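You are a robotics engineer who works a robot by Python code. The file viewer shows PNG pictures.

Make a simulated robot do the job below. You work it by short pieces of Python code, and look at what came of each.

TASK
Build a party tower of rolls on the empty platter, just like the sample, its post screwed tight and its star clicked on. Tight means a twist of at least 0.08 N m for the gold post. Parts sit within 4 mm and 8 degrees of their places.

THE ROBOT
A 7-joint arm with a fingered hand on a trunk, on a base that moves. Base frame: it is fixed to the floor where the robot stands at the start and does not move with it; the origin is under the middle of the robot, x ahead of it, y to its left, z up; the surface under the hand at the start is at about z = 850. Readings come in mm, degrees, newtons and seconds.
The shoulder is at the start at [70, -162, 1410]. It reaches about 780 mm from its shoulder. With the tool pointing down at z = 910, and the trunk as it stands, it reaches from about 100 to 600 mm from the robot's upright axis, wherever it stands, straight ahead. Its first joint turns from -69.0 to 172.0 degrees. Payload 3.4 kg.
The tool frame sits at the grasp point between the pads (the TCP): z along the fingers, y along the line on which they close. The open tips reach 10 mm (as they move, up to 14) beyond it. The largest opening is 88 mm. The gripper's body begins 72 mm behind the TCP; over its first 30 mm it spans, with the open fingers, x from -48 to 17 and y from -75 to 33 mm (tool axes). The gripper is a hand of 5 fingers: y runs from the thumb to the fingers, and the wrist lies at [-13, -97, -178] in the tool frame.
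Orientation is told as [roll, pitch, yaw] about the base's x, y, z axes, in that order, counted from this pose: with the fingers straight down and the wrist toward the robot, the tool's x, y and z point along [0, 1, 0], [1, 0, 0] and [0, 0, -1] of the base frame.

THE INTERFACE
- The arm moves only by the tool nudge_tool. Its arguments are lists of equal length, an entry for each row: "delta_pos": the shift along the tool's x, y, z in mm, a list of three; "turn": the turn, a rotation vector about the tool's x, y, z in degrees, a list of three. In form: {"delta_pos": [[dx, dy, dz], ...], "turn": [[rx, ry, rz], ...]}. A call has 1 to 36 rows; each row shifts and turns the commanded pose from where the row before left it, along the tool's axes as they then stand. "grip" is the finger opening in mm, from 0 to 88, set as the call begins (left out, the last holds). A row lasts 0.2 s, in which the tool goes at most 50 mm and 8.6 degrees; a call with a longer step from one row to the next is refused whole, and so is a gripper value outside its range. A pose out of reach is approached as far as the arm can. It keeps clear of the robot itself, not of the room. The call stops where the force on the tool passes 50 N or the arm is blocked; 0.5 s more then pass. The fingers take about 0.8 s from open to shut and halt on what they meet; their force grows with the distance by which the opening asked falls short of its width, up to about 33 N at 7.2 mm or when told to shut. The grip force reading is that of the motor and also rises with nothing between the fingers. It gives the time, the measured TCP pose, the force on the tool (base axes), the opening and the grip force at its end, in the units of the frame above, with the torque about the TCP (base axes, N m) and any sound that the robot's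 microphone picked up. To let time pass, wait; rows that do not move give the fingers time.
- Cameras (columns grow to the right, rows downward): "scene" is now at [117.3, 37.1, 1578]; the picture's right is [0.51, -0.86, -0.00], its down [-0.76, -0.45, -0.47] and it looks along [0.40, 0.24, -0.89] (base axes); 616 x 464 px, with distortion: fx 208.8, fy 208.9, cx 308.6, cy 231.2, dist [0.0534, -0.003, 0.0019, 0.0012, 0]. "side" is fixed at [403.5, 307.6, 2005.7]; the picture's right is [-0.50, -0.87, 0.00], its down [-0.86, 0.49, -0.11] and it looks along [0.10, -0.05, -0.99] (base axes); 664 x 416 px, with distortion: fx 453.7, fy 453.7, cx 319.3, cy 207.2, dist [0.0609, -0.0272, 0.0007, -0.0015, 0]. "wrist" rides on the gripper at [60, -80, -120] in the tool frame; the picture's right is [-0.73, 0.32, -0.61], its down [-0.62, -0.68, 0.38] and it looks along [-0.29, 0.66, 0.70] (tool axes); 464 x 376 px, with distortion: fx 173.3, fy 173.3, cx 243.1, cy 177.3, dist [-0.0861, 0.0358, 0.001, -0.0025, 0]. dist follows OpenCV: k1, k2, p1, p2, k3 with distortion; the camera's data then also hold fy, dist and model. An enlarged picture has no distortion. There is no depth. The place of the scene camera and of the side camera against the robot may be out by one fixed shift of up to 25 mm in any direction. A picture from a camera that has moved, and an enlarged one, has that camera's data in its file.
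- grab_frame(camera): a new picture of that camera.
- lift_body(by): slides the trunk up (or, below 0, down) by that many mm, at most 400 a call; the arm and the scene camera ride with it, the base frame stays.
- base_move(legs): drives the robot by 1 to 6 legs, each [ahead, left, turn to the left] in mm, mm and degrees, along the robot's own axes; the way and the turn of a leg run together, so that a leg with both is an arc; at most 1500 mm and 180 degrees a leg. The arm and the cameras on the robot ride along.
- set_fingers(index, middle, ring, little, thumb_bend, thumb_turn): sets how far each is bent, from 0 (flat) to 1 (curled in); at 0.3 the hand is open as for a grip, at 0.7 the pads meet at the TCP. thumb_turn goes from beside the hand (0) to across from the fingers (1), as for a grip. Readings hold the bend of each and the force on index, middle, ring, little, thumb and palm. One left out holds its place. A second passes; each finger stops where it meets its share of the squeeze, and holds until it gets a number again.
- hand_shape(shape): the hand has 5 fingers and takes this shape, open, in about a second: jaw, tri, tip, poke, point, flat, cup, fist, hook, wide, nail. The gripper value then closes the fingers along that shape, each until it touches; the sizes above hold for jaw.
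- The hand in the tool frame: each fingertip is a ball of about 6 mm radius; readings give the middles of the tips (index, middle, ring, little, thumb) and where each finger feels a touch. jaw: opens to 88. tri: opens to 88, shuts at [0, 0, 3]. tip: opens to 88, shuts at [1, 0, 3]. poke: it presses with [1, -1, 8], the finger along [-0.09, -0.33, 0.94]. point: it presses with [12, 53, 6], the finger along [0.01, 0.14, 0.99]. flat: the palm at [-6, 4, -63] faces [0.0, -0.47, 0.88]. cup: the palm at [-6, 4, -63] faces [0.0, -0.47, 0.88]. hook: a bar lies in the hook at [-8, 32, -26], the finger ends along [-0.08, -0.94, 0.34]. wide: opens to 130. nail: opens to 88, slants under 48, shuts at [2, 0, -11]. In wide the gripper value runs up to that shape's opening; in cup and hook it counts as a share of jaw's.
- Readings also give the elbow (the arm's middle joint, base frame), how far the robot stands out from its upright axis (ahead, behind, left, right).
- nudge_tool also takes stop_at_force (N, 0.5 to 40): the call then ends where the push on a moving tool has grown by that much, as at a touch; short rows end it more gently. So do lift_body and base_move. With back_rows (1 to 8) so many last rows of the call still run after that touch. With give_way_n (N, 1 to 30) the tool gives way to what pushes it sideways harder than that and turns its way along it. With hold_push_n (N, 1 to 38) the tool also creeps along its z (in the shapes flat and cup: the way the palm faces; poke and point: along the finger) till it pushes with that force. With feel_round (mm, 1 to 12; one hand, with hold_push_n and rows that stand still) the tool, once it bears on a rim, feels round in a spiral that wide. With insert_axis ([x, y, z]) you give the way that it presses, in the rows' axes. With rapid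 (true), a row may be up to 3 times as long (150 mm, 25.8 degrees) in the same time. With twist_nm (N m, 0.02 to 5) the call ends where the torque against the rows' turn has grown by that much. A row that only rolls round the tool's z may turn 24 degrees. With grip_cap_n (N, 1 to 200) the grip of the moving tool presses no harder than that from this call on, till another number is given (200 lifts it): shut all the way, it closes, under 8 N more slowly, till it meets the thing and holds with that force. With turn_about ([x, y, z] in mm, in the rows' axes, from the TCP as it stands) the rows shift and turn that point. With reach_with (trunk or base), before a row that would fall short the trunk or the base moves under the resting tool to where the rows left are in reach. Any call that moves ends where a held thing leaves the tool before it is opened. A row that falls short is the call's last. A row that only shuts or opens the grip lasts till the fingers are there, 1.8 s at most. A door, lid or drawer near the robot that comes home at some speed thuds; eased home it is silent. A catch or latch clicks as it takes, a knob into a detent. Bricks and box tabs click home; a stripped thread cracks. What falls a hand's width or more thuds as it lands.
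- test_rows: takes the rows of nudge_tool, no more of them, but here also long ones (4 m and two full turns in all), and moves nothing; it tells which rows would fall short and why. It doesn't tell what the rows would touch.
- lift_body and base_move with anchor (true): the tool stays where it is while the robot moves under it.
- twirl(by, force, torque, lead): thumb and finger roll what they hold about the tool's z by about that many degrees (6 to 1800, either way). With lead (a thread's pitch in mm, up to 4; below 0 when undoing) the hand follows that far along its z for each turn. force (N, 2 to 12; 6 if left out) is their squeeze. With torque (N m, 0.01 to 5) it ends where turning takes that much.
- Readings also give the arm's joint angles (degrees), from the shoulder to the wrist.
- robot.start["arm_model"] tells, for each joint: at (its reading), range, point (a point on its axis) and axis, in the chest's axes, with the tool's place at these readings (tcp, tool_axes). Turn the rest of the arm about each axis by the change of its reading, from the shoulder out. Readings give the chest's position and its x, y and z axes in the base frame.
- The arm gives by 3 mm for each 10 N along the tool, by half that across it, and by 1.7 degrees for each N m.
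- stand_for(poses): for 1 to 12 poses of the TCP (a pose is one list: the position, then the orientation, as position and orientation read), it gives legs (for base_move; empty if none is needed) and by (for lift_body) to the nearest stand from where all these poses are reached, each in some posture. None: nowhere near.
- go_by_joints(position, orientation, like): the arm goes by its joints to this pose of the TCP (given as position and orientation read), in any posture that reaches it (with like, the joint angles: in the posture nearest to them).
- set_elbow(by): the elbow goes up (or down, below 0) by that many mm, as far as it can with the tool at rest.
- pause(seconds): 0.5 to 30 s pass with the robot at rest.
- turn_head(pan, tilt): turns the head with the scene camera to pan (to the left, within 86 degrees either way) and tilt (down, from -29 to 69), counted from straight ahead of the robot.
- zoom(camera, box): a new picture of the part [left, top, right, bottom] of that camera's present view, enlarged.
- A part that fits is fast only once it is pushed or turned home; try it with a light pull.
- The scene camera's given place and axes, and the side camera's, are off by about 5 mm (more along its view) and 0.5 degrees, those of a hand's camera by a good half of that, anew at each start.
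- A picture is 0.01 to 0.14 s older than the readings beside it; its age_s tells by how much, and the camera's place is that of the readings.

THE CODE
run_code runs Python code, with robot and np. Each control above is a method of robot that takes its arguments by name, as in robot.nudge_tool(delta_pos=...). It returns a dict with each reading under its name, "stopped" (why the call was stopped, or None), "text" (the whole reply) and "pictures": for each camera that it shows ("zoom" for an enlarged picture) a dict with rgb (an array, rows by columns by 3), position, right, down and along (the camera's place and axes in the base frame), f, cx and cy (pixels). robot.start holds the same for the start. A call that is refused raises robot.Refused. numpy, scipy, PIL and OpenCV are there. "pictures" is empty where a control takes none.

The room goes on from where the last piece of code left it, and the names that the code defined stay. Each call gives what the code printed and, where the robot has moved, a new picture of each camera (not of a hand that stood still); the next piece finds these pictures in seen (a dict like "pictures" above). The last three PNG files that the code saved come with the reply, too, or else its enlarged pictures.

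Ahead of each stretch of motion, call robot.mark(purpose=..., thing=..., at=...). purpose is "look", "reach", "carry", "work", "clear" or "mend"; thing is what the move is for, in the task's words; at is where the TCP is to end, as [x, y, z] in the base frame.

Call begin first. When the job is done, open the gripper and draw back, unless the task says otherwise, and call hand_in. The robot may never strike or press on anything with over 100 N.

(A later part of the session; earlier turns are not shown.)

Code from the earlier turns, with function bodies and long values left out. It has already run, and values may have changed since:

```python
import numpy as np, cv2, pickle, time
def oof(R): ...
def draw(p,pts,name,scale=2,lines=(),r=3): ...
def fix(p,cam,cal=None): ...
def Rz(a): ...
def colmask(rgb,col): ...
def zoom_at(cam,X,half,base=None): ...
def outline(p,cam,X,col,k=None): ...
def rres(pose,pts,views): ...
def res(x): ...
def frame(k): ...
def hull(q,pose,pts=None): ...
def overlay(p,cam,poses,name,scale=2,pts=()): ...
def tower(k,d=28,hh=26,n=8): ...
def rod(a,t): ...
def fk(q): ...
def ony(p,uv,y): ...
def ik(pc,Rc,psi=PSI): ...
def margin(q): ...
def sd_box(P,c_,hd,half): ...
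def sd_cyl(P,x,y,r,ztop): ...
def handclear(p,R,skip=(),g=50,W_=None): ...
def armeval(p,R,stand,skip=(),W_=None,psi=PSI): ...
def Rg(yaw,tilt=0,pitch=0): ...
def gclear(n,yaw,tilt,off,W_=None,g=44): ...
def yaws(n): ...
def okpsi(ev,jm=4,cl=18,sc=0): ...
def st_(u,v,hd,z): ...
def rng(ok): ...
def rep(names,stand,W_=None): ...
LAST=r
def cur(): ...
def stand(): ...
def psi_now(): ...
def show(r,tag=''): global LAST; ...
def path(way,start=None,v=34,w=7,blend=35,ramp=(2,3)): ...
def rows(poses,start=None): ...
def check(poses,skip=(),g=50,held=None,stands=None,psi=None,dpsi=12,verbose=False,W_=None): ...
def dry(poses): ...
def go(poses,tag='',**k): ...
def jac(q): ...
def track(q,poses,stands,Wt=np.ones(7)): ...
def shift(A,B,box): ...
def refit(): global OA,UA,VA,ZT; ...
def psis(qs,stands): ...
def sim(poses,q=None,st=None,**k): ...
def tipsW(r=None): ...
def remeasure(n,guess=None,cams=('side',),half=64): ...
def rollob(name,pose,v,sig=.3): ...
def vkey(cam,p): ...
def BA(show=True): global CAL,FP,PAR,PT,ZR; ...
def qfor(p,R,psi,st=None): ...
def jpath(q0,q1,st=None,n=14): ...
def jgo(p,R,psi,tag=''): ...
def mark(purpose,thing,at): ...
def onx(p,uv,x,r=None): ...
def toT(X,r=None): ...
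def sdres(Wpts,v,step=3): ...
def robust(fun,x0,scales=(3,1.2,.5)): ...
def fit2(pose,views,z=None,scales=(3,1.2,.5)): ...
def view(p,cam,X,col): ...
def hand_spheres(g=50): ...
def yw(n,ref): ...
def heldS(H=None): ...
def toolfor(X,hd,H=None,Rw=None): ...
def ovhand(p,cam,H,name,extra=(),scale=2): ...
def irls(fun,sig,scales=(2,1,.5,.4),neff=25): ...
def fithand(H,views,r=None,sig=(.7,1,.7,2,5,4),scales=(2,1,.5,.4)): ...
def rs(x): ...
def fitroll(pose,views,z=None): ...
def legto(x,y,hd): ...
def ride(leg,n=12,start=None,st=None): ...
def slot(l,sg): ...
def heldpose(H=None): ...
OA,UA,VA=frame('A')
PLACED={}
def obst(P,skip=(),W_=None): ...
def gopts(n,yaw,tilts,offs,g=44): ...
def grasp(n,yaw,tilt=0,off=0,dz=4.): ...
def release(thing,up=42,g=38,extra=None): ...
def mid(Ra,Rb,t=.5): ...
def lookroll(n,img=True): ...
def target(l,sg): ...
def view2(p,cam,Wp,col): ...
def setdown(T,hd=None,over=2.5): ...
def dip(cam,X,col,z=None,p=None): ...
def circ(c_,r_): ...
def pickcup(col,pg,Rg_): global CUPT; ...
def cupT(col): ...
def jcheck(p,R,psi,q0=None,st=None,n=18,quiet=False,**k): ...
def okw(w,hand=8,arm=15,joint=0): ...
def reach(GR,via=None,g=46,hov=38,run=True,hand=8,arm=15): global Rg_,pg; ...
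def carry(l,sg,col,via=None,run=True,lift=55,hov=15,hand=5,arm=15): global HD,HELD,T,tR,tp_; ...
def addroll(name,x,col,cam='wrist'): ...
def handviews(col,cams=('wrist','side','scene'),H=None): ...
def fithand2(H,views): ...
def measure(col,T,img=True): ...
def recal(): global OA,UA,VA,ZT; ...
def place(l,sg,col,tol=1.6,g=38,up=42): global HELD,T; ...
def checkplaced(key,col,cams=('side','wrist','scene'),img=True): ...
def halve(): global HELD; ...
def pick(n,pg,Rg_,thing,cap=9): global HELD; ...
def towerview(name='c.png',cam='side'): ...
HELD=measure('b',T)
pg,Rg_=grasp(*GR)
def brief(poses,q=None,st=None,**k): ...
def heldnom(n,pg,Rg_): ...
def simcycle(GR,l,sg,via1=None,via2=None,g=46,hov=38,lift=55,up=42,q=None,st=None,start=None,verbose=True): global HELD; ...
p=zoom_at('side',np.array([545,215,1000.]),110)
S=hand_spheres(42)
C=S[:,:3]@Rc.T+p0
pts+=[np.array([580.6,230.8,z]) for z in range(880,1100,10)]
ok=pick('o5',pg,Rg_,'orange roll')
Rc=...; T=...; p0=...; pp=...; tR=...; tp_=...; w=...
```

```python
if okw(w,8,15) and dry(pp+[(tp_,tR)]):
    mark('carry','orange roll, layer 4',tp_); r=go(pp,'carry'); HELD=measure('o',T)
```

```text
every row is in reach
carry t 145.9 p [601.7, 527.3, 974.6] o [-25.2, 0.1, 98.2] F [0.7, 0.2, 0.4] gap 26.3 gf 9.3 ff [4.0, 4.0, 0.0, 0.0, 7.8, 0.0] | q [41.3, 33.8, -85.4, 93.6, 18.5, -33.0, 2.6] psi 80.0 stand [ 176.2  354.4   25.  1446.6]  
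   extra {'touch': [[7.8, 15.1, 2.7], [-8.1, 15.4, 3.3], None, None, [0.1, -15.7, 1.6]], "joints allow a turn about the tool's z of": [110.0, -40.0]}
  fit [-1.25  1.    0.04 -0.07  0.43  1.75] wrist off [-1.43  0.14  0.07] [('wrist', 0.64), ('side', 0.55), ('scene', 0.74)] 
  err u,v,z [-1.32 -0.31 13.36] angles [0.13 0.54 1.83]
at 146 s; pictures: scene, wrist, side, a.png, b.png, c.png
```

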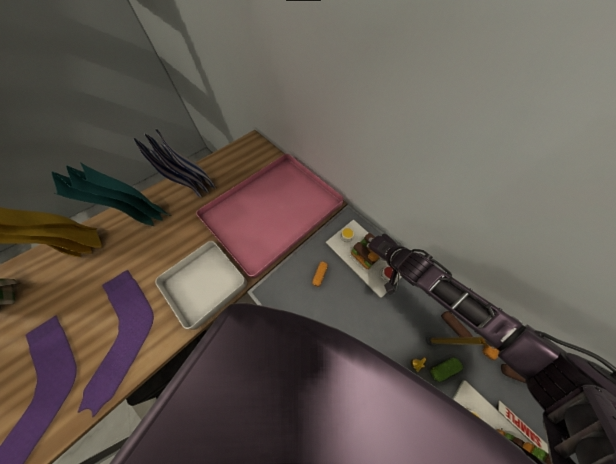

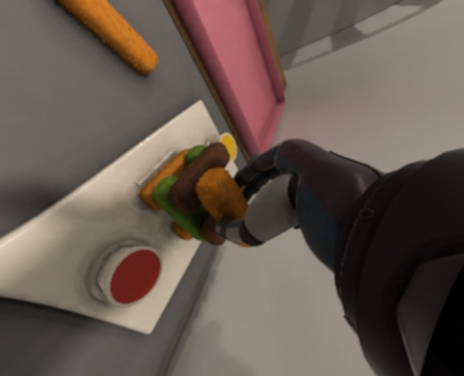

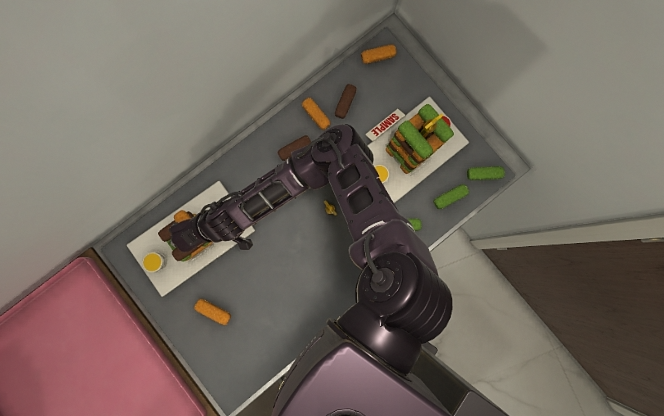

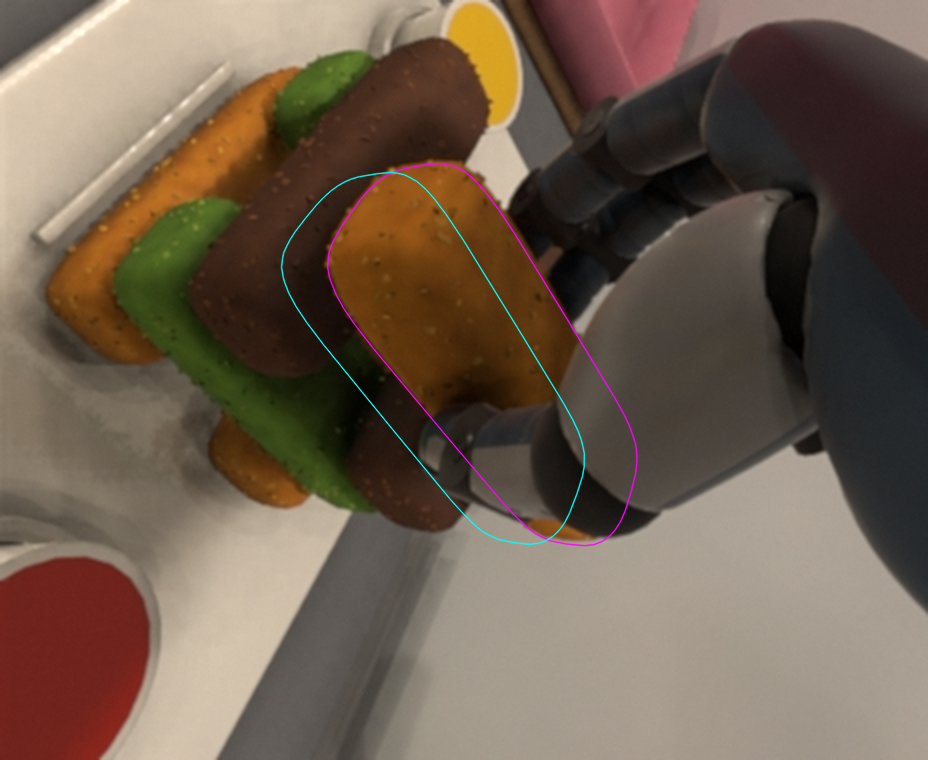

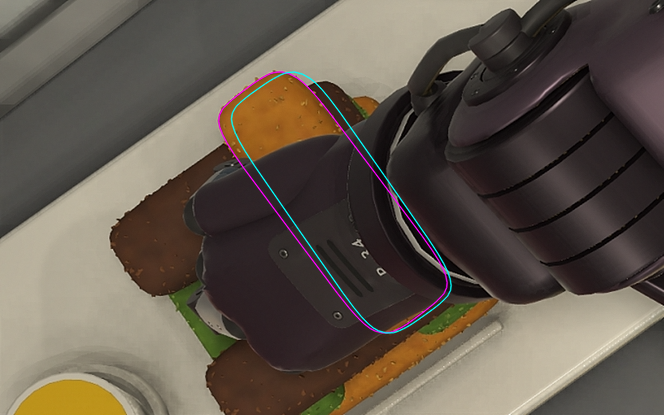

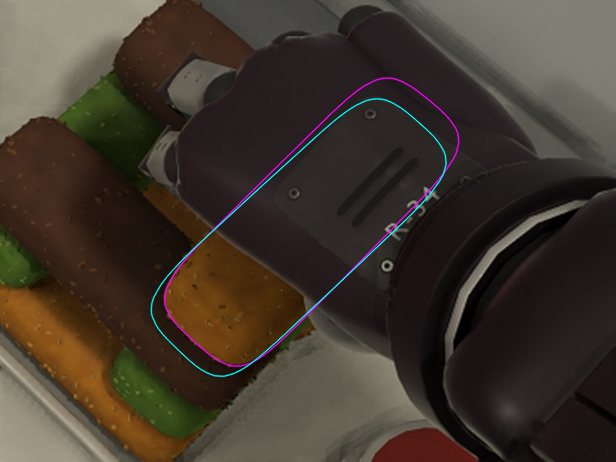

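```python
halve(); ok=place(4,-1,'o'); print(ok)
```

```text
set t 147.5 p [604.4, 528.6, 962.2] o [-25.1, 0.1, 97.5] F [0.4, -1.0, -0.6] gap 25.9 gf 9.1 ff [3.8, 4.5, 0.0, 0.1, 8.4, 0.1] | q [40.2, 32.6, -85.1, 90.6, 17.7, -31.3, 2.7] psi 80.0 stand [ 176.2  354.5   25.  1446.6] STOP: stopped in row 4: the force on the tool changed by as much as was asked; the commanded pose now lies on the row's line, as far along as the tool got
   extra {'touch': [[7.3, 15.4, 2.3], [-7.8, 14.8, 3.0], None, None, [-1.6, -16.6, 1.9]], "joints allow a turn about the tool's z of": [100.0, -30.0], 'stopped in row 4': "the force on the tool changed by as much as was asked; the commanded pose now lies on the row's line, as far along as the tool got"}
  fit [ 0.27  0.17  0.37 -0.5  -0.45  2.34] wrist off [-2.06 -1.08  0.26] [('wrist', 0.76), ('side', 0.56), ('scene', 0.79)] 
  err u,v,z [1.28 0.7  1.25] angles [-0.45 -0.33  2.37]
release t 149.7 p [603.7, 526.7, 1003.5] o [-25.2, 0.1, 97.5] F [-0.5, -0.4, -0.8] gap 37.7 gf 0.1 ff [0.0, 0.1, 0.0, 0.0, 0.0, 0.0] | q [43.6, 35.8, -84.5, 99.6, 21.0, -37.8, 2.6] psi 81.0 stand [ 176.2  354.4   25.  1446.6]  
   extra {"joints allow a turn about the tool's z of": [120.0, -180.0]}
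  placed s4- side [1.2  1.87 0.05 1.32] 0.49 110
  placed s4- wrist [0.31 1.77 0.11 1.97] 0.48 205
  placed s4- scene [1.1  0.97 0.02 1.68] 0.72 120
True
at 150 s; pictures: scene, wrist, side, a.png, b.png
```

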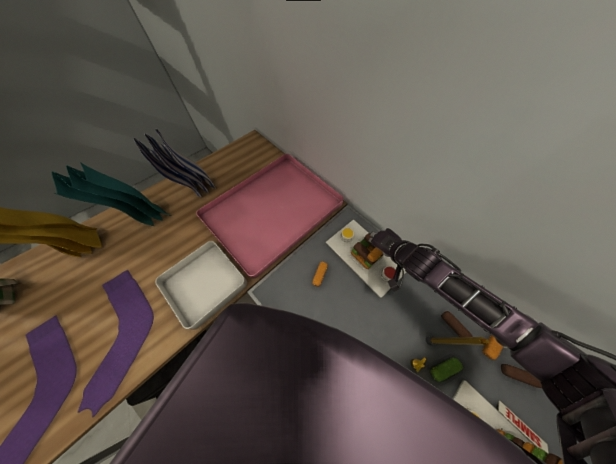

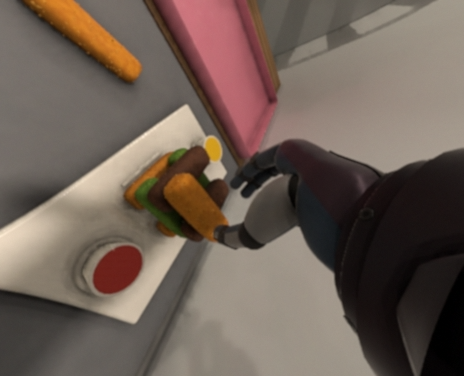

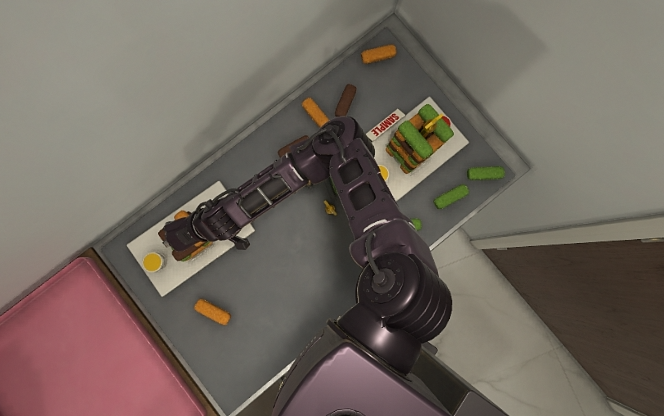

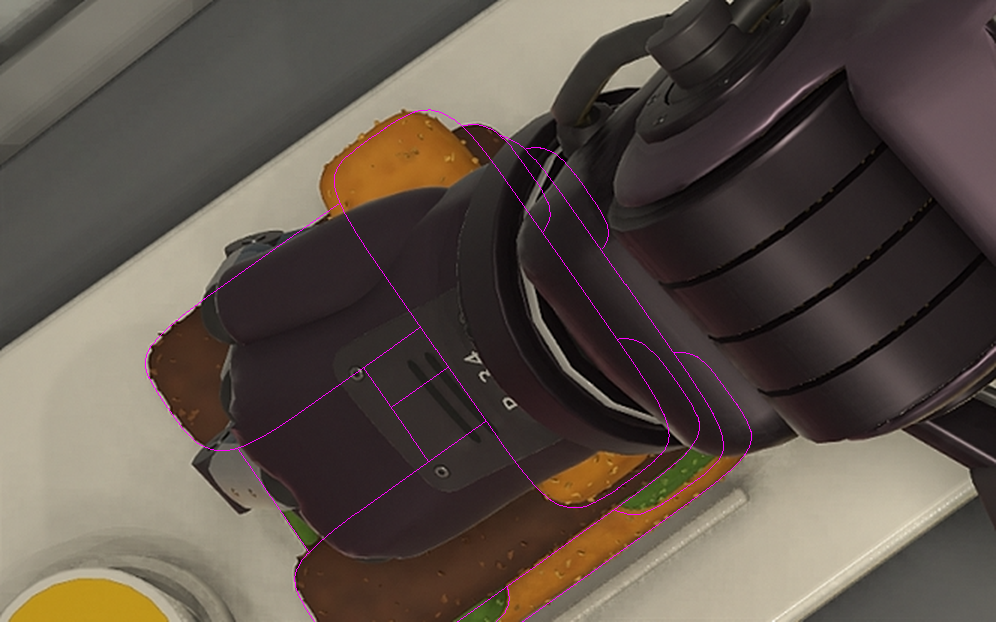

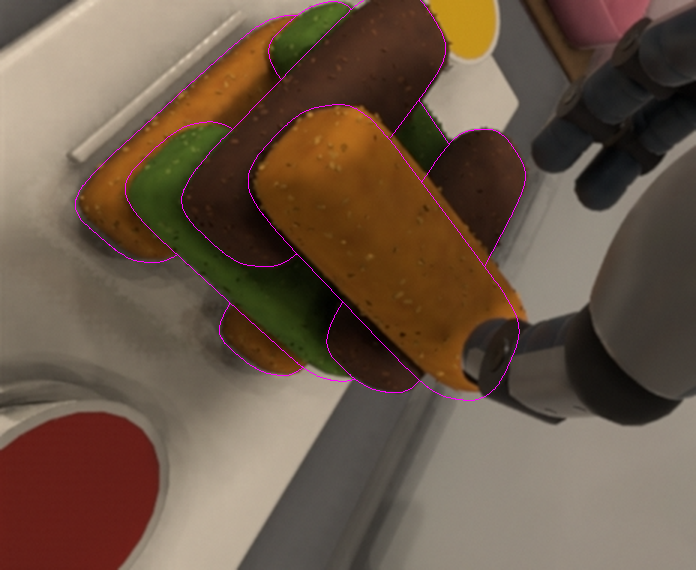

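```python
PLACED['s4-']=slot(4,-1)+np.r_[1.1*UA+1.4*VA,1.6]
def pair(GR,l,sg,st,W_=None,up=35):
    global HELD
    n=GR[0]; pg,Rg_=grasp(*GR); H=heldnom(n,pg,Rg_); T=slot(l,sg); tp_,tR=toolfor(T[:3],T[3] if l%2==1 else T[3]+180,H)
    out=[]
    for (p,R,d) in ((pg,Rg_,50),(tp_,tR,up)):
        e1=armeval(p,R,st,(n,),W_); e2=armeval(p+[0,0,d],R,st,(n,),W_)
        if e1 is None or e2 is None: out.append('far'); continue
        jm=np.minimum(e1['jm'],e2['jm']); 
        jm=np.where(np.abs(e1['q'][:,5])<12,np.maximum(jm,np.minimum(margin(e1['q'])[:,:4].min(1),20)),jm)
        out.append(rng((jm>2)&(np.minimum(e1['cl'],e2['cl'])>15)&(np.minimum(e1['sc'],e2['sc'])>0)))
    return out
plan=[(('o3',yw('o3',90),-15,0),4,1),(('g4',yw('g4',0),15,0),5,-1),(('g3',yw('g3',0),15,0),5,1),(('b2',yw('b2',0),-38,8),6,-1),(('b1',yw('b1',0),-45,12,5),6,1),
      (('o1',yw('o1',0),18,0),7,-1),(('o6',yw('o6',90),18,0),7,1),(('g2',yw('g2',0),0,0),8,-1),(('g1',yw('g1',90),-30,-10),8,1)]
for stn,st in (('A',stand()),('B',st_(250,260,25,1448)),('B2',st_(250,280,25,1448)),('B3',st_(255,240,25,1448)),('B4',st_(255,260,15,1448))):
    print(stn,np.round(st))
    for GR,l,sg in plan: print('   ',GR[0],l,sg,pair(GR,l,sg,st))
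```

```text
A [ 176.  354.   25. 1447.]
    o3 4 1 ['far', '-16..119']
    g4 5 -1 ['far', '-16..119']
    g3 5 1 ['24..104', '-16..119']
    b2 6 -1 ['-20..44', '-20..119']
    b1 6 1 ['-20..119', '-20..119']
    o1 7 -1 ['far', '-16..119']
    o6 7 1 ['20..119', '-16..119']
    g2 8 -1 ['76..84', '40..119']
    g1 8 1 ['-8..119', '-12..119']
B [ 204.  298.   25. 1448.]
    o3 4 1 ['16..108', '-8..119']
    g4 5 -1 ['0..96', '-12..119']
    g3 5 1 ['52..96', '-8..119']
    b2 6 -1 ['-20..20', '-20..119']
    b1 6 1 ['-20..48', '-12..119']
    o1 7 -1 ['far', '-8..119']
    o6 7 1 ['far', '-4..119']
    g2 8 -1 ['104..119', '36..119']
    g1 8 1 ['16..80', '-4..119']
B2 [ 200.  317.   25. 1448.]
    o3 4 1 ['far', '-12..119']
    g4 5 -1 ['-4..96', '-12..119']
    g3 5 1 ['28..96', '-12..119']
    b2 6 -1 ['-20..28', '-20..119']
    b1 6 1 ['-20..59', '-16..119']
    o1 7 -1 ['far', '-12..119']
    o6 7 1 ['-', '-8..119']
    g2 8 -1 ['119..119', '40..119']
    g1 8 1 ['12..96', '-8..119']
B3 [ 212.  279.   25. 1448.]
    o3 4 1 ['16..108', '-4..119']
    g4 5 -1 ['4..100', '-8..119']
    g3 5 1 ['68..92', '-4..119']
    b2 6 -1 ['-20..16', '-16..119']
    b1 6 1 ['-20..40', '-8..119']
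    o1 7 -1 ['far', '-4..119']
    o6 7 1 ['far', '-4..119']
    g2 8 -1 ['88..112', '36..119']
    g1 8 1 ['16..72', '0..119']
B4 [ 209.  299.   15. 1448.]
    o3 4 1 ['far', '12..119']
    g4 5 -1 ['-4..96', '0..119']
    g3 5 1 ['24..100', '8..119']
    b2 6 -1 ['-20..24', '-12..119']
    b1 6 1 ['-20..44', '-4..119']
    o1 7 -1 ['far', '0..119']
    o6 7 1 ['far', '8..119']
    g2 8 -1 ['48..116', '36..119']
    g1 8 1 ['8..76', '8..119']
at 150 s; pictures: none, as the robot has not moved
```

```python
B=st_(250,260,25,stand()[3]); leg=legto(*B[:3]); print(leg)
ps,ss=ride(leg); check(ps,stands=ss,psi=psi_now(),g=38,dpsi=3)
GR=('o3',yw('o3',90),-15,0); pg,Rg_=grasp(*GR); print(pg,handclear(pg,Rg_,('o3',),46)[:3])
s0=ps[-1]
for zv in (1010,1040,1070):
    print(zv)
    qq,ee=simcycle(GR,4,1,st=B,start=s0,via1=[(np.array([690,330,zv]),mid(s0[1],Rg_,.6)),(np.array([715,170,zv]),Rg_)],lift=60,
        via2=lambda pg,Rg_,tp_,tR:[(np.array([715,170,zv]),Rg_),(np.array([680,400,zv+5]),tR)])
```

```text
[0.9, -63.0, 0.0]
12 rows {'hand': (20.0, 's4-', 19, 3), 'arm': (65.6, 'post', 11), 'joint': (43.5, 6, 0), 'self': (90.6, 0)}
[729.67 122.8  875.77] [(15.9, 'b1', 26), (23.3, 'b2', 17), (39.4, 'table', 21)]
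1010
reach 14 [  62.   46. -156.   48.   52.   48.    7.] 148 {'hand': (-6.6, 'post', 13, 4), 'arm': (51.7, 'post', 3), 'joint': (-9.7, 3, 9), 'self': (93.6, 0)}
down  [  46.   37. -156.   24.   57.   57.   15.] 148 {'hand': (15.9, 'b1', 26, 3), 'arm': (63.0, 'sstar', 3), 'joint': (-9.2, 3, 0), 'self': (100.1, 3)}
carry 20 [  83.   -8. -156.   75.  163.   19.  -59.] 148 {'hand': (8.5, 'post', 13, 7), 'held': (11.0, 's3+', 17), 'arm': (72.6, 'post', 7), 'joint': (-9.8, 3, 2), 'self': (25.7, 17)}
place [605. 584. 962.] [-15.   0.  96.] [  88.   -9. -156.   80.  164.   20.  -58.] 148 {'hand': (3.8, 's4-', 26, 1), 'arm': (121.1, 's4-', 1), 'joint': (-9.3, 3, 4), 'self': (24.4, 1)}
1040
reach 15 [  33.   56.  -81.   48.  156.  -42. -140.] 108 {'hand': (18.9, 'post', 13, 4), 'arm': (47.6, 'sstar', 14), 'joint': (7.8, 5, 14), 'self': (93.7, 0)}
down  [  32.   43.  -77.   24.  157.  -52. -147.] 104 {'hand': (15.9, 'b1', 26, 3), 'arm': (42.7, 'sstar', 1), 'joint': (6.6, 5, 3), 'self': (101.3, 3)}
carry 20 [ 55.  13. -99.  75.  36. -31.  11.] 90 {'hand': (14.9, 's4-', 27, 17), 'held': (11.0, 's3+', 17), 'arm': (66.7, 'sstar', 0), 'joint': (9.8, 5, 0), 'self': (52.2, 17)}
place [605. 584. 962.] [-15.   0.  96.] [ 58.  15. -98.  80.  37. -35.  12.] 90 {'hand': (3.8, 's4-', 26, 1), 'arm': (96.1, 'post', 1), 'joint': (34.9, 2, 1), 'self': (50.0, 1)}
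1070
reach 16 [  34.   56.  -82.   48.  157.  -42. -140.] 108 {'hand': (23.5, 'o3', 19, 15), 'arm': (47.6, 'sstar', 15), 'joint': (7.4, 5, 15), 'self': (93.7, 0)}
down  [  32.   43.  -77.   24.  158.  -52. -148.] 104 {'hand': (15.9, 'b1', 26, 3), 'arm': (43.3, 'sstar', 2), 'joint': (6.3, 5, 3), 'self': (101.3, 3)}
carry 21 [ 54.  13. -97.  75.  37. -31.   9.] 88 {'hand': (14.9, 's4-', 27, 18), 'held': (11.0, 's3+', 18), 'arm': (66.8, 'sstar', 0), 'joint': (9.2, 5, 0), 'self': (52.5, 18)}
place [605. 584. 962.] [-15.   0.  96.] [ 57.  15. -97.  80.  37. -35.  10.] 88 {'hand': (3.8, 's4-', 26, 1), 'arm': (93.0, 'post', 1), 'joint': (35.0, 2, 1), 'self': (50.3, 1)}
at 150 s; pictures: none, as the robot has not moved
```

```python
def flip(q):
    q=np.array(q,float); q[4]=(q[4]+180+180)%360-180; q[5]=-q[5]; q[6]=(q[6]+180+180)%360-180; return q
def qnear(p,R,psi,q0=None,st=None):
    q0=np.array(LAST['joint angles'] if q0 is None else q0); a=qfor(p,R,psi,st); c=[x for x in (a,flip(a)) if margin(x).min()>-3] or [a]
    return min(c,key=lambda x:np.abs(x-q0).sum())
def jcheck(p,R,psi,q0=None,st=None,n=24,quiet=False,**k):
    import io,contextlib
    st=st or stand(); q0=LAST['joint angles'] if q0 is None else q0; q1=qnear(p,R,psi,q0,st); jp,jps=jpath(q0,q1,st,n)
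    with contextlib.redirect_stdout(io.StringIO()): w=check(jp,stands=[st]*n,psi=jps,dpsi=3,**k)
    w['joint']=(round(float(margin(q1).min()),1),int(margin(q1).argmin())+1)
    w['zmin']=round(min(x[0][2] for x in jp)); w['tilt']=round(max(np.degrees(np.arccos(-x[1][2,2])) for x in jp))
    if not quiet: print(np.round(q1),w)
    return q1,w,jp
def jgo(p,R,psi,tag=''):
    return show(robot.go_by_joints(position=[float(v) for v in p],orientation=[float(v) for v in oof(R)],like=[float(v) for v in qnear(p,R,psi)]),tag)
for B in (st_(250,260,25,stand()[3]),st_(255,240,25,stand()[3])):
    leg=legto(*B[:3]); ps,ss=ride(leg); print(leg)
    for hz in (50,90,130):
        for psi in (40,60,80,100):
            print(hz,psi,end=' '); q1,w,jp=jcheck(pg+[0,0,hz],Rg_,psi,st=B,g=46)
```

```text
[0.9, -63.0, 0.0]
50 40 [   8.   38.    2.   53.   82.  -68. -119.] {'hand': (2.0, 'wallB', 11, 12), 'arm': (10.6, 'sstar', 23), 'joint': (13.1, 6), 'self': (90.5, 0), 'zmin': 926, 'tilt': 28}
50 60 [  10.   46.  -18.   53.  100.  -58. -119.] {'hand': (17.5, 'post', 13, 10), 'arm': (14.0, 'sstar', 23), 'joint': (22.6, 6), 'self': (90.5, 0), 'zmin': 920, 'tilt': 25}
50 80 [ 16.  53. -41.  53. -60.  49.  57.] {'hand': (-16.2, 'wallB', 23, 12), 'arm': (28.8, 'post', 8), 'joint': (31.6, 6), 'self': (90.5, 0), 'zmin': 926, 'tilt': 42}
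50 100 [ 28.  58. -69.  53. -36.  42.  48.] {'hand': (6.7, 'wallB', 23, 13), 'arm': (20.0, 'post', 8), 'joint': (38.8, 6), 'self': (90.5, 0), 'zmin': 926, 'tilt': 34}
90 40 [   4.   40.    6.   65.   80.  -72. -110.] {'hand': (12.9, 'wallB', 11, 12), 'arm': (10.9, 'sstar', 23), 'joint': (9.2, 6), 'self': (90.5, 0), 'zmin': 961, 'tilt': 27}
90 60 [   5.   50.  -12.   65.   96.  -60. -109.] {'hand': (8.1, 'post', 13, 10), 'arm': (23.1, 'sstar', 23), 'joint': (20.8, 6), 'self': (90.5, 0), 'zmin': 945, 'tilt': 25}
90 80 [  11.   59.  -35.   65.  115.  -49. -113.] {'hand': (-10.6, 'post', 13, 10), 'arm': (30.1, 'post', 8), 'joint': (32.0, 6), 'self': (90.5, 0), 'zmin': 933, 'tilt': 25}
90 100 [ 28.  65. -67.  65. -42.  40.  57.] {'hand': (12.1, 'wallB', 23, 12), 'arm': (26.4, 'post', 8), 'joint': (41.3, 6), 'self': (90.5, 0), 'zmin': 966, 'tilt': 35}
130 40 [   1.   42.   10.   75.   80.  -76. -103.] {'hand': (19.2, 'wallB', 11, 13), 'arm': (20.7, 'sstar', 23), 'joint': (5.4, 6), 'self': (90.5, 0), 'zmin': 987, 'tilt': 26}
130 60 [   0.   53.   -6.   75.   95.  -63. -102.] {'hand': (1.5, 'post', 13, 11), 'arm': (37.6, 'sstar', 21), 'joint': (18.4, 6), 'self': (90.5, 0), 'zmin': 965, 'tilt': 25}
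130 80 [   7.   64.  -29.   75.  112.  -50. -105.] {'hand': (-15.5, 'post', 13, 10), 'arm': (33.2, 'post', 7), 'joint': (31.1, 6), 'self': (90.5, 0), 'zmin': 951, 'tilt': 25}
130 100 [ 28.  71. -65.  75. -46.  39.  64.] {'hand': (14.5, 'wallB', 23, 12), 'arm': (32.0, 'post', 8), 'joint': (42.0, 6), 'self': (90.5, 0), 'zmin': 1004, 'tilt': 36}
[0.4, -83.6, 0.0]
50 40 [   6.   37.    1.   59.   80.  -66. -114.] {'hand': (7.6, 'wallB', 11, 12), 'arm': (-1.3, 'sstar', 23), 'joint': (14.5, 6), 'self': (90.5, 0), 'zmin': 926, 'tilt': 27}
50 60 [   8.   46.  -18.   59.   97.  -56. -114.] {'hand': (11.7, 'post', 13, 9), 'arm': (6.1, 'sstar', 23), 'joint': (25.1, 6), 'self': (90.5, 0), 'zmin': 921, 'tilt': 25}
50 80 [  14.   53.  -41.   59.  117.  -46. -118.] {'hand': (-7.9, 'post', 13, 9), 'arm': (28.4, 'sstar', 23), 'joint': (35.1, 6), 'self': (90.5, 0), 'zmin': 913, 'tilt': 25}
50 100 [ 27.  59. -69.  59. -39.  38.  52.] {'hand': (10.9, 'wallB', 23, 12), 'arm': (21.7, 'post', 7), 'joint': (43.4, 6), 'self': (90.5, 0), 'zmin': 926, 'tilt': 34}
90 40 [   2.   39.    6.   70.   79.  -70. -106.] {'hand': (16.9, 'wallB', 11, 13), 'arm': (1.3, 'sstar', 23), 'joint': (10.6, 6), 'self': (90.5, 0), 'zmin': 962, 'tilt': 26}
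90 60 [   3.   49.  -12.   70.   94.  -58. -105.] {'hand': (2.7, 'post', 13, 10), 'arm': (19.2, 'sstar', 22), 'joint': (22.9, 6), 'self': (90.5, 0), 'zmin': 948, 'tilt': 25}
90 80 [  10.   59.  -35.   70.  112.  -46. -108.] {'hand': (-15.0, 'post', 13, 9), 'arm': (31.2, 'post', 7), 'joint': (34.9, 6), 'self': (90.5, 0), 'zmin': 937, 'tilt': 25}
90 100 [ 28.  66. -68.  70. -44.  36.  61.] {'hand': (14.0, 'post', 13, 10), 'arm': (26.5, 'post', 8), 'joint': (45.3, 6), 'self': (90.5, 0), 'zmin': 966, 'tilt': 35}
130 40 [ -1.  41.   9.  79.  78. -74. -99.] {'hand': (22.4, 'wallB', 11, 13), 'arm': (13.9, 'sstar', 23), 'joint': (6.6, 6), 'self': (90.5, 0), 'zmin': 989, 'tilt': 25}
130 60 [ -1.  52.  -7.  79.  92. -61. -98.] {'hand': (-3.1, 'post', 13, 10), 'arm': (32.8, 'sstar', 20), 'joint': (20.3, 6), 'self': (90.5, 0), 'zmin': 968, 'tilt': 25}
130 80 [   6.   64.  -29.   79.  109.  -47. -101.] {'hand': (-19.5, 'post', 13, 9), 'arm': (34.5, 'post', 6), 'joint': (33.7, 6), 'self': (90.5, 0), 'zmin': 955, 'tilt': 25}
130 100 [ 29.  72. -66.  79. -49.  35.  69.] {'hand': (12.0, 'post', 13, 10), 'arm': (31.8, 'post', 7), 'joint': (45.6, 6), 'self': (90.5, 0), 'zmin': 1004, 'tilt': 35}
at 150 s; pictures: none, as the robot has not moved
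```

```python
import time
def evalpath(pp,q0,st,**k):
    import io,contextlib
    ss=[st]*len(pp); qs=track(q0,pp,ss); ps=psis(qs,ss)
    with contextlib.redirect_stdout(io.StringIO()): w=check(pp,stands=ss,psi=ps,**k)
    mg=margin(qs); i,j=np.unravel_index(mg.argmin(),mg.shape); w['joint']=(round(float(mg[i,j]),1),int(j)+1,int(i))
    dq=np.abs(np.diff(np.vstack([q0,qs]),axis=0)); w['dq']=round(float(dq.max()),1); w['q6']=round(float(np.abs(qs[:,5]).min())); w['psi']=(round(min(ps)),round(max(ps)),round(ps[-1]))
    return qs,w
B=st_(250,260,25,stand()[3]); leg=legto(*B[:3]); ps,ss=ride(leg); s0=ps[-1]; q0=np.array(LAST['joint angles'])
t0=time.time()
for yawm in (97,75,55):
  for tm in (-20,0,15):
    for zv in (1050,1090):
        Rm=Rg(yawm,tm)
        pp=path([(np.array([690,330,zv]),Rm),(np.array([715,190,zv]),Rm),(pg+[0,0,75],Rg_),(pg+[0,0,38],Rg_)],start=s0,v=38,w=7.5,blend=40)
        qs,w=evalpath(pp,q0,B,g=46,dpsi=8); print(yawm,tm,zv,len(pp),np.round(qs[-1]),w)
print(time.time()-t0)
```

```text
97 -20 1050 15 [  33.   56.  -80.   48.  155.  -42. -139.] {'hand': (23.5, 'o3', 19, 14), 'arm': (49.7, 'sstar', 14), 'joint': (8.6, 5, 14), 'self': (93.7, 0), 'dq': 30.7, 'q6': 11, 'psi': (82, 110, 108)}
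97 -20 1090 16 [  33.   56.  -81.   48.  156.  -42. -139.] {'hand': (23.5, 'o3', 19, 15), 'arm': (49.7, 'sstar', 15), 'joint': (8.3, 5, 15), 'self': (93.8, 0), 'dq': 20.0, 'q6': 20, 'psi': (82, 110, 108)}
97 0 1050 15 [  30.   55.  -74.   48.  150.  -43. -137.] {'hand': (23.5, 'o3', 19, 14), 'arm': (34.6, 'wallB', 7), 'joint': (14.4, 5, 14), 'self': (93.7, 0), 'dq': 25.4, 'q6': 24, 'psi': (82, 106, 104)}
97 0 1090 16 [  31.   56.  -75.   48.  151.  -43. -137.] {'hand': (23.5, 'o3', 19, 15), 'arm': (34.7, 'wallB', 7), 'joint': (13.5, 5, 15), 'self': (93.8, 0), 'dq': 21.3, 'q6': 29, 'psi': (82, 106, 104)}
97 15 1050 16 [  29.   55.  -70.   48.  146.  -43. -135.] {'hand': (-9.5, 'wallB', 0, 8), 'arm': (-11.0, 'wallB', 8), 'joint': (17.5, 5, 15), 'self': (93.1, 0), 'dq': 28.0, 'q6': 27, 'psi': (82, 104, 100)}
97 15 1090 17 [  29.   55.  -71.   48.  147.  -43. -136.] {'hand': (-9.3, 'wallB', 0, 8), 'arm': (-10.9, 'wallB', 8), 'joint': (16.7, 5, 16), 'self': (93.3, 0), 'dq': 24.8, 'q6': 30, 'psi': (82, 104, 102)}
75 -20 1050 15 [  33.   56.  -80.   48.  156.  -42. -139.] {'hand': (23.5, 'o3', 19, 14), 'arm': (49.7, 'sstar', 14), 'joint': (8.4, 5, 14), 'self': (93.2, 0), 'dq': 62.0, 'q6': 3, 'psi': (80, 114, 108)}
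75 -20 1090 16 [  28.   55.  -68.   48.  144.  -44. -134.] {'hand': (23.5, 'o3', 19, 15), 'arm': (41.6, 'sstar', 15), 'joint': (19.6, 5, 15), 'self': (93.3, 0), 'dq': 51.7, 'q6': 13, 'psi': (80, 108, 100)}
75 0 1050 15 [  26.   55.  -64.   48.  141.  -44. -133.] {'hand': (23.5, 'o3', 19, 14), 'arm': (37.6, 'sstar', 14), 'joint': (23.3, 5, 14), 'self': (93.5, 0), 'dq': 21.9, 'q6': 26, 'psi': (82, 102, 96)}
75 0 1090 16 [  26.   55.  -65.   48.  142.  -44. -133.] {'hand': (23.5, 'o3', 19, 15), 'arm': (39.6, 'sstar', 15), 'joint': (22.0, 5, 15), 'self': (93.7, 0), 'dq': 19.7, 'q6': 31, 'psi': (82, 102, 98)}
75 15 1050 18 [  25.   54.  -63.   48.  140.  -45. -133.] {'hand': (23.5, 'o3', 19, 17), 'arm': (30.1, 'wallB', 9), 'joint': (24.2, 5, 17), 'self': (92.8, 0), 'dq': 17.4, 'q6': 27, 'psi': (82, 100, 96)}
75 15 1090 18 [  26.   55.  -64.   48.  141.  -44. -133.] {'hand': (23.5, 'o3', 19, 17), 'arm': (30.2, 'wallB', 9), 'joint': (23.0, 5, 17), 'self': (93.0, 0), 'dq': 16.0, 'q6': 31, 'psi': (82, 100, 96)}
55 -20 1050 18 [  59.   49. -146.   48.   40.   45.   11.] {'hand': (23.5, 'o3', 19, 17), 'arm': (59.2, 'sstar', 5), 'joint': (1.0, 3, 15), 'self': (92.3, 0), 'dq': 44.5, 'q6': 5, 'psi': (76, 148, 148)}
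55 -20 1090 18 [  27.   55.  -67.   48.  144.  -44. -134.] {'hand': (23.5, 'o3', 19, 17), 'arm': (39.6, 'sstar', 17), 'joint': (19.4, 6, 5), 'self': (92.6, 0), 'dq': 73.5, 'q6': 5, 'psi': (78, 114, 98)}
55 0 1050 19 [  22.   53.  -55.   48.  133.  -46. -130.] {'hand': (23.5, 'o3', 19, 18), 'arm': (32.0, 'sstar', 18), 'joint': (31.1, 5, 18), 'self': (92.3, 0), 'dq': 31.3, 'q6': 17, 'psi': (80, 102, 90)}
55 0 1090 19 [  22.   53.  -55.   48.  133.  -46. -130.] {'hand': (23.5, 'o3', 19, 18), 'arm': (32.0, 'sstar', 18), 'joint': (30.9, 5, 18), 'self': (92.6, 0), 'dq': 26.5, 'q6': 21, 'psi': (80, 102, 90)}
55 15 1050 21 [  22.   53.  -53.   48.  131.  -47. -130.] {'hand': (23.5, 'o3', 19, 20), 'arm': (30.2, 'sstar', 20), 'joint': (32.6, 5, 20), 'self': (92.2, 0), 'dq': 15.8, 'q6': 26, 'psi': (80, 98, 88)}
55 15 1090 21 [  22.   53.  -55.   48.  133.  -46. -130.] {'hand': (23.5, 'o3', 19, 20), 'arm': (32.0, 'sstar', 20), 'joint': (30.9, 5, 20), 'self': (92.4, 0), 'dq': 16.6, 'q6': 31, 'psi': (80, 98, 90)}
5.355022192001343
at 150 s; pictures: none, as the robot has not moved
```

```python
GR=('o3',yw('o3',90),-15,0); pg,Rg_=grasp(*GR)
mark('reach','orange roll',pg)
r=show(robot.base_move(legs=[leg]),'base')
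Rm=Rg(78,0)
via=[(np.array([690,330,1075.]),Rm),(np.array([715,190,1075.]),Rm)]
pp=path(via+[(pg+[0,0,75],Rg_),(pg+[0,0,38],Rg_)],v=38,w=7.5,blend=40)
qs,w=evalpath(pp,LAST['joint angles'],stand(),g=46,dpsi=8); print(len(pp),np.round(qs[-1]),w)
qs2,w2=evalpath([(pg+[0,0,z_],Rg_) for z_ in(30,20,10,0)],qs[-1],stand(),skip=('o3',),g=46,dpsi=8); print(np.round(qs2[-1]),w2)
dry(pp+[(pg,Rg_)])
```

```text
base t 151.5 p [629.5, 474.1, 1004.7] o [-25.2, 0.1, 97.5] F [-1.6, 0.6, 0.1] gap 37.7 gf 0.0 ff [0.0, 0.0, 0.0, 0.0, 0.0, 0.0] | q [43.7, 35.6, -84.5, 99.3, 21.1, -37.7, 2.5] psi 81.0 stand [ 200.9  300.7   25.  1446.9]  
16 [  27.   54.  -66.   46.  143.  -45. -135.] {'hand': (23.5, 'o3', 19, 15), 'arm': (40.3, 'sstar', 15), 'joint': (20.9, 5, 15), 'self': (93.4, 0), 'dq': 18.3, 'q6': 31, 'psi': (82, 102, 98)}
[  31.   39.  -64.   16.  145.  -57. -147.] {'hand': (15.9, 'b1', 26, 3), 'arm': (37.3, 'sstar', 0), 'joint': (13.6, 4, 3), 'self': (96.1, 3), 'dq': 14.2, 'q6': 47, 'psi': (92, 96, 92)}
every row is in reach
at 152 s; pictures: scene, wrist, side
```

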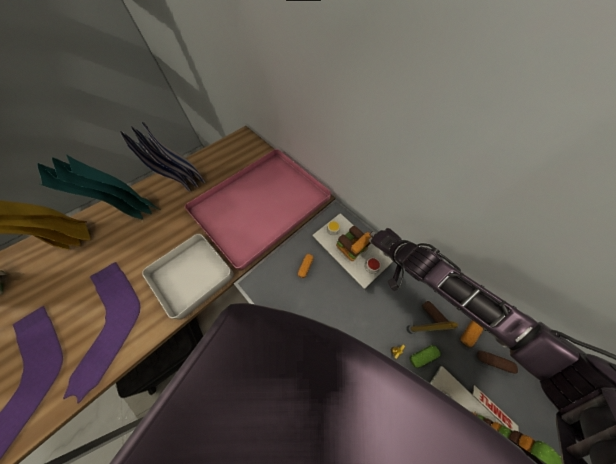

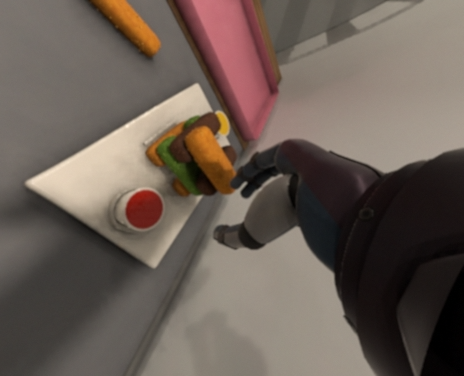

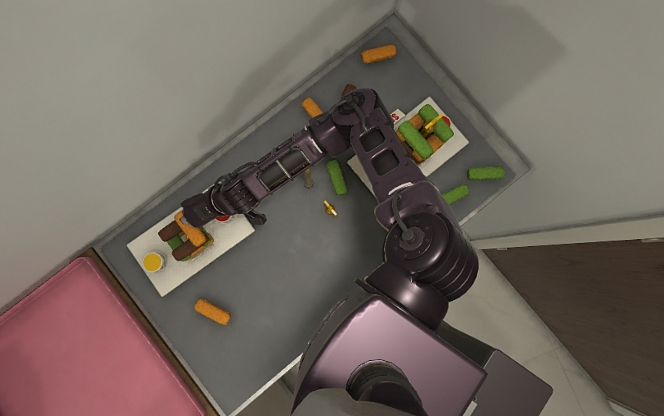

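```python
sv=PLACED['s4-'].copy(); PLACED['s4-']=slot(4,-1); checkplaced('s4-','o',img=False); PLACED['s4-']=sv
GR=('o3',yw('o3',90),-15,4); pg,Rg_=grasp(*GR); print(handclear(pg,Rg_,('o3',),46)[:3])
pp=path(via+[(pg+[0,0,75],Rg_),(pg+[0,0,38],Rg_)],v=38,w=7.5,blend=40)
qs,w=evalpath(pp,LAST['joint angles'],stand(),g=46,dpsi=8); print(len(pp),np.round(qs[-1]),w)
if okw(w,12,25,10) and dry(pp+[(pg,Rg_)]):
    mark('reach','orange roll',pg); r=go(pp,'hover',grip=46); o=lookroll('o3')
```

```text
placed s4- side [0.46 1.87 0.03 2.7 ] 0.54 187
  placed s4- wrist [0.43 3.18 0.14 1.83] 0.47 212
  placed s4- scene [1.3  1.39 0.06 2.32] 0.73 178
[(12.7, 'b1', 26), (20.7, 'b2', 18), (39.4, 'table', 21)]
16 [  27.   55.  -66.   48.  143.  -44. -135.] {'hand': (23.5, 'o3', 19, 15), 'arm': (37.6, 'sstar', 15), 'joint': (20.5, 5, 15), 'self': (93.4, 0), 'dq': 18.3, 'q6': 31, 'psi': (82, 102, 98)}
every row is in reach
hover t 155.2 p [726.7, 120.9, 914.2] o [-15.1, -0.2, 98.9] F [1.7, -0.3, 0.2] gap 44.1 gf 0.1 ff [0.0, 0.0, 0.1, 0.0, 0.0, 0.0] | q [26.1, 55.0, -64.8, 48.4, 141.8, -44.5, -133.7] psi 96.0 stand [ 201.1  298.5   25.  1446. ]  
   extra {"joints allow a turn about the tool's z of": [360.0, -110.0]}
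   o3 side [0.13 0.06 0.38] 0.75
   o3 wrist [0.63 0.73 0.58] 0.76
at 155 s; pictures: scene, wrist, side, a.png, b.png
```

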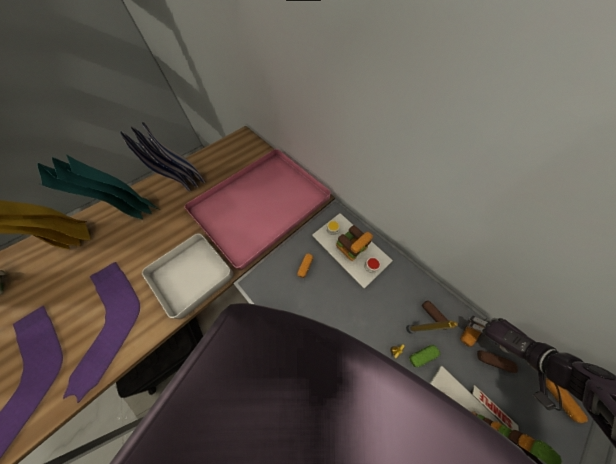

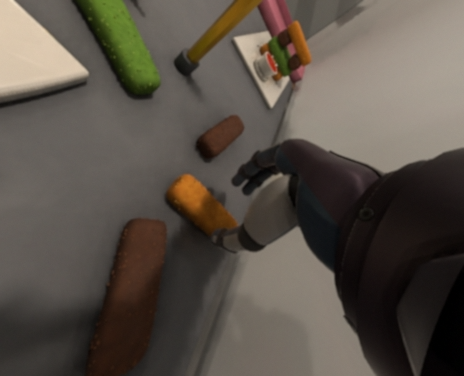

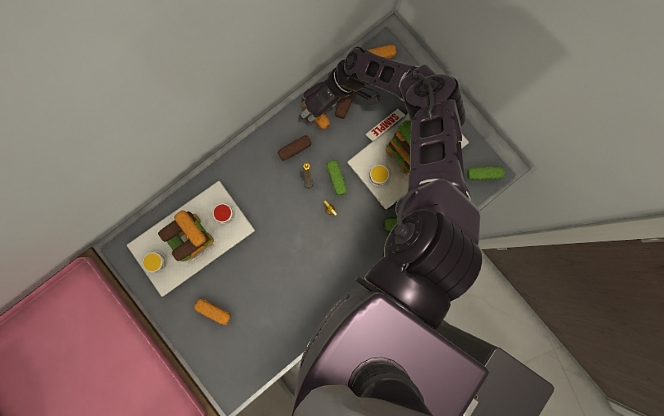

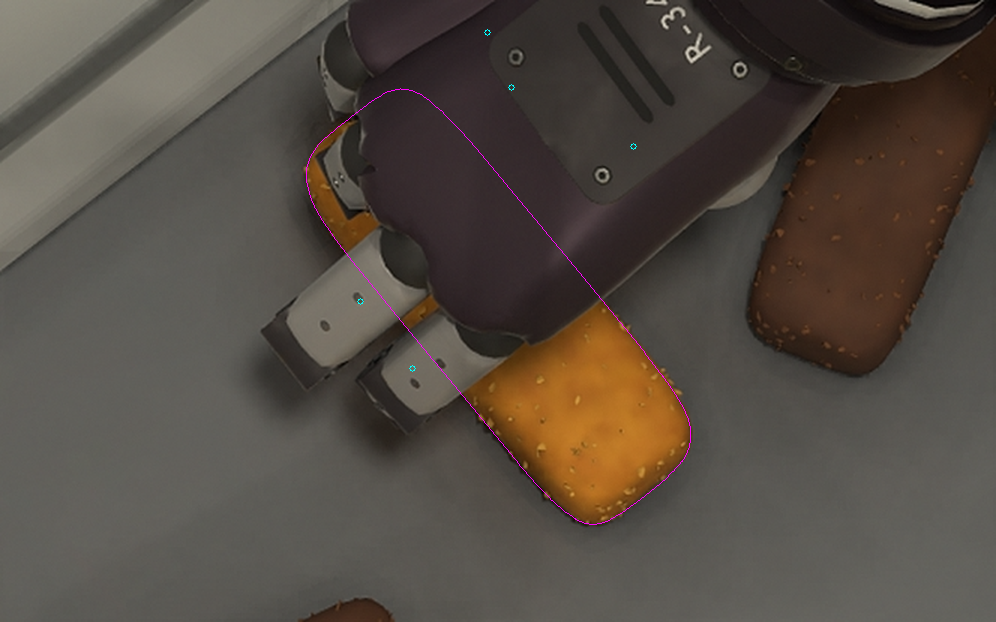

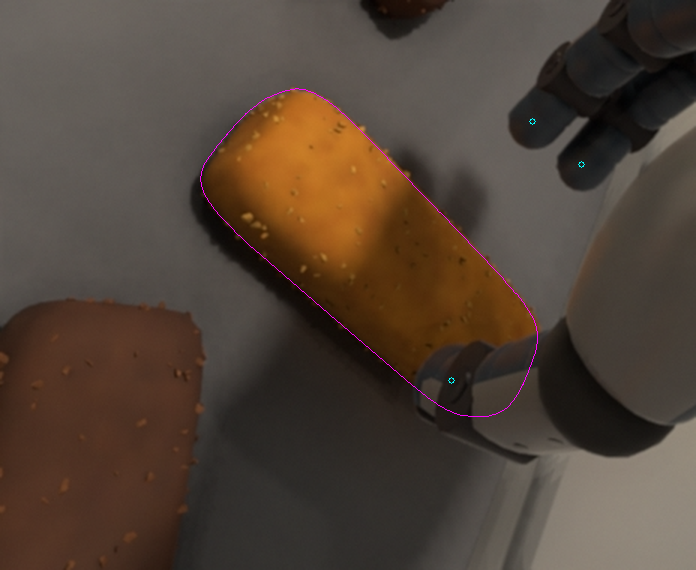

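```python
PLACED['s4-']=slot(4,-1)+np.r_[0.8*UA+1.7*VA,2.4]
ok=pick('o3',pg,Rg_,'orange roll'); print(ok)
if ok:
    T=slot(4,1); tp_,tR=toolfor(T[:3],T[3]+180); p0,Rc=cur(); print(np.round(tp_),oof(tR),HELD[0])
    for Rm in (Rg(80,0),Rg(90,-5),Rg(97,-15)):
        pp=path([(p0+[0,0,60],Rc),(np.array([715,190,1070.]),Rm),(np.array([685,380,1075.]),Rm),(tp_+[0,-8,60],tR),(tp_+[0,0,35],tR),(tp_+[0,0,15],tR)],v=36,w=7.5,blend=30)
        qs,w=evalpath(pp[1:],LAST['joint angles'],stand(),held=heldS(),g=30,dpsi=8); print(len(pp),np.round(qs[-1]),w)
```

```text
down t 157.2 p [726.6, 123.8, 874.2] o [-14.7, 0.0, 98.4] F [-0.4, -0.1, 0.7] gap 44.1 gf 0.1 ff [0.1, 0.1, 0.0, 0.0, 0.0, 0.0] | q [27.8, 43.2, -61.6, 26.4, 141.8, -52.4, -142.8] psi 92.0 stand [ 201.1  298.8   25.  1446. ]  
   extra {"joints allow a turn about the tool's z of": [250.0, 0.0]}
   o3 side [ 0.17 -0.15  0.05] 0.7
   o3 wrist [ 1.68  0.96 -1.08] 0.49
close t 158.9 p [726.6, 123.8, 874.1] o [-14.7, 0.0, 98.4] F [0.4, 0.3, 0.6] gap 25.2 gf 9.3 ff [4.2, 4.5, 0.0, 0.0, 8.7, 0.0] | q [27.8, 43.2, -61.7, 26.5, 141.7, -52.3, -142.7] psi 90.0 stand [ 201.   298.7   25.  1446. ]  
   extra {'mean force': [-0.12, 0.13, 0.03], 'touch': [[6.7, 14.5, 2.9], [-6.8, 14.9, 4.4], None, None, [0.3, -16.0, 3.9]], "joints allow a turn about the tool's z of": [250.0, 0.0]}
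   o3 side [ 0.27 -0.58 -0.08] 0.68
   o3 wrist [ 1.59  0.68 -0.4 ] 0.57
True
[602. 586. 961.] [-14.7   -0.    95.12] [-2.08 -1.72  2.96]
21 [ 51.  13. -91.  74.  36. -34.   4.] {'hand': (15.8, 's4-', 27, 19), 'held': (11.0, 's3+', 19), 'arm': (35.1, 'sstar', 0), 'joint': (23.6, 5, 0), 'self': (52.4, 19), 'dq': 20.4, 'q6': 32, 'psi': (82, 100, 82)}
21 [ 48.  13. -87.  74.  36. -36.   1.] {'hand': (15.8, 's4-', 27, 19), 'held': (11.0, 's3+', 19), 'arm': (35.1, 'sstar', 0), 'joint': (23.6, 5, 0), 'self': (52.4, 19), 'dq': 20.4, 'q6': 34, 'psi': (78, 100, 78)}
21 [ 45.  13. -82.  74.  36. -38.  -4.] {'hand': (15.8, 's4-', 27, 19), 'held': (11.0, 's3+', 19), 'arm': (35.0, 'sstar', 0), 'joint': (23.6, 5, 0), 'self': (52.0, 19), 'dq': 20.4, 'q6': 29, 'psi': (72, 100, 72)}
at 159 s; pictures: scene, wrist, side, 595_zoom.png, 598_zoom.png, 600_zoom.png
```

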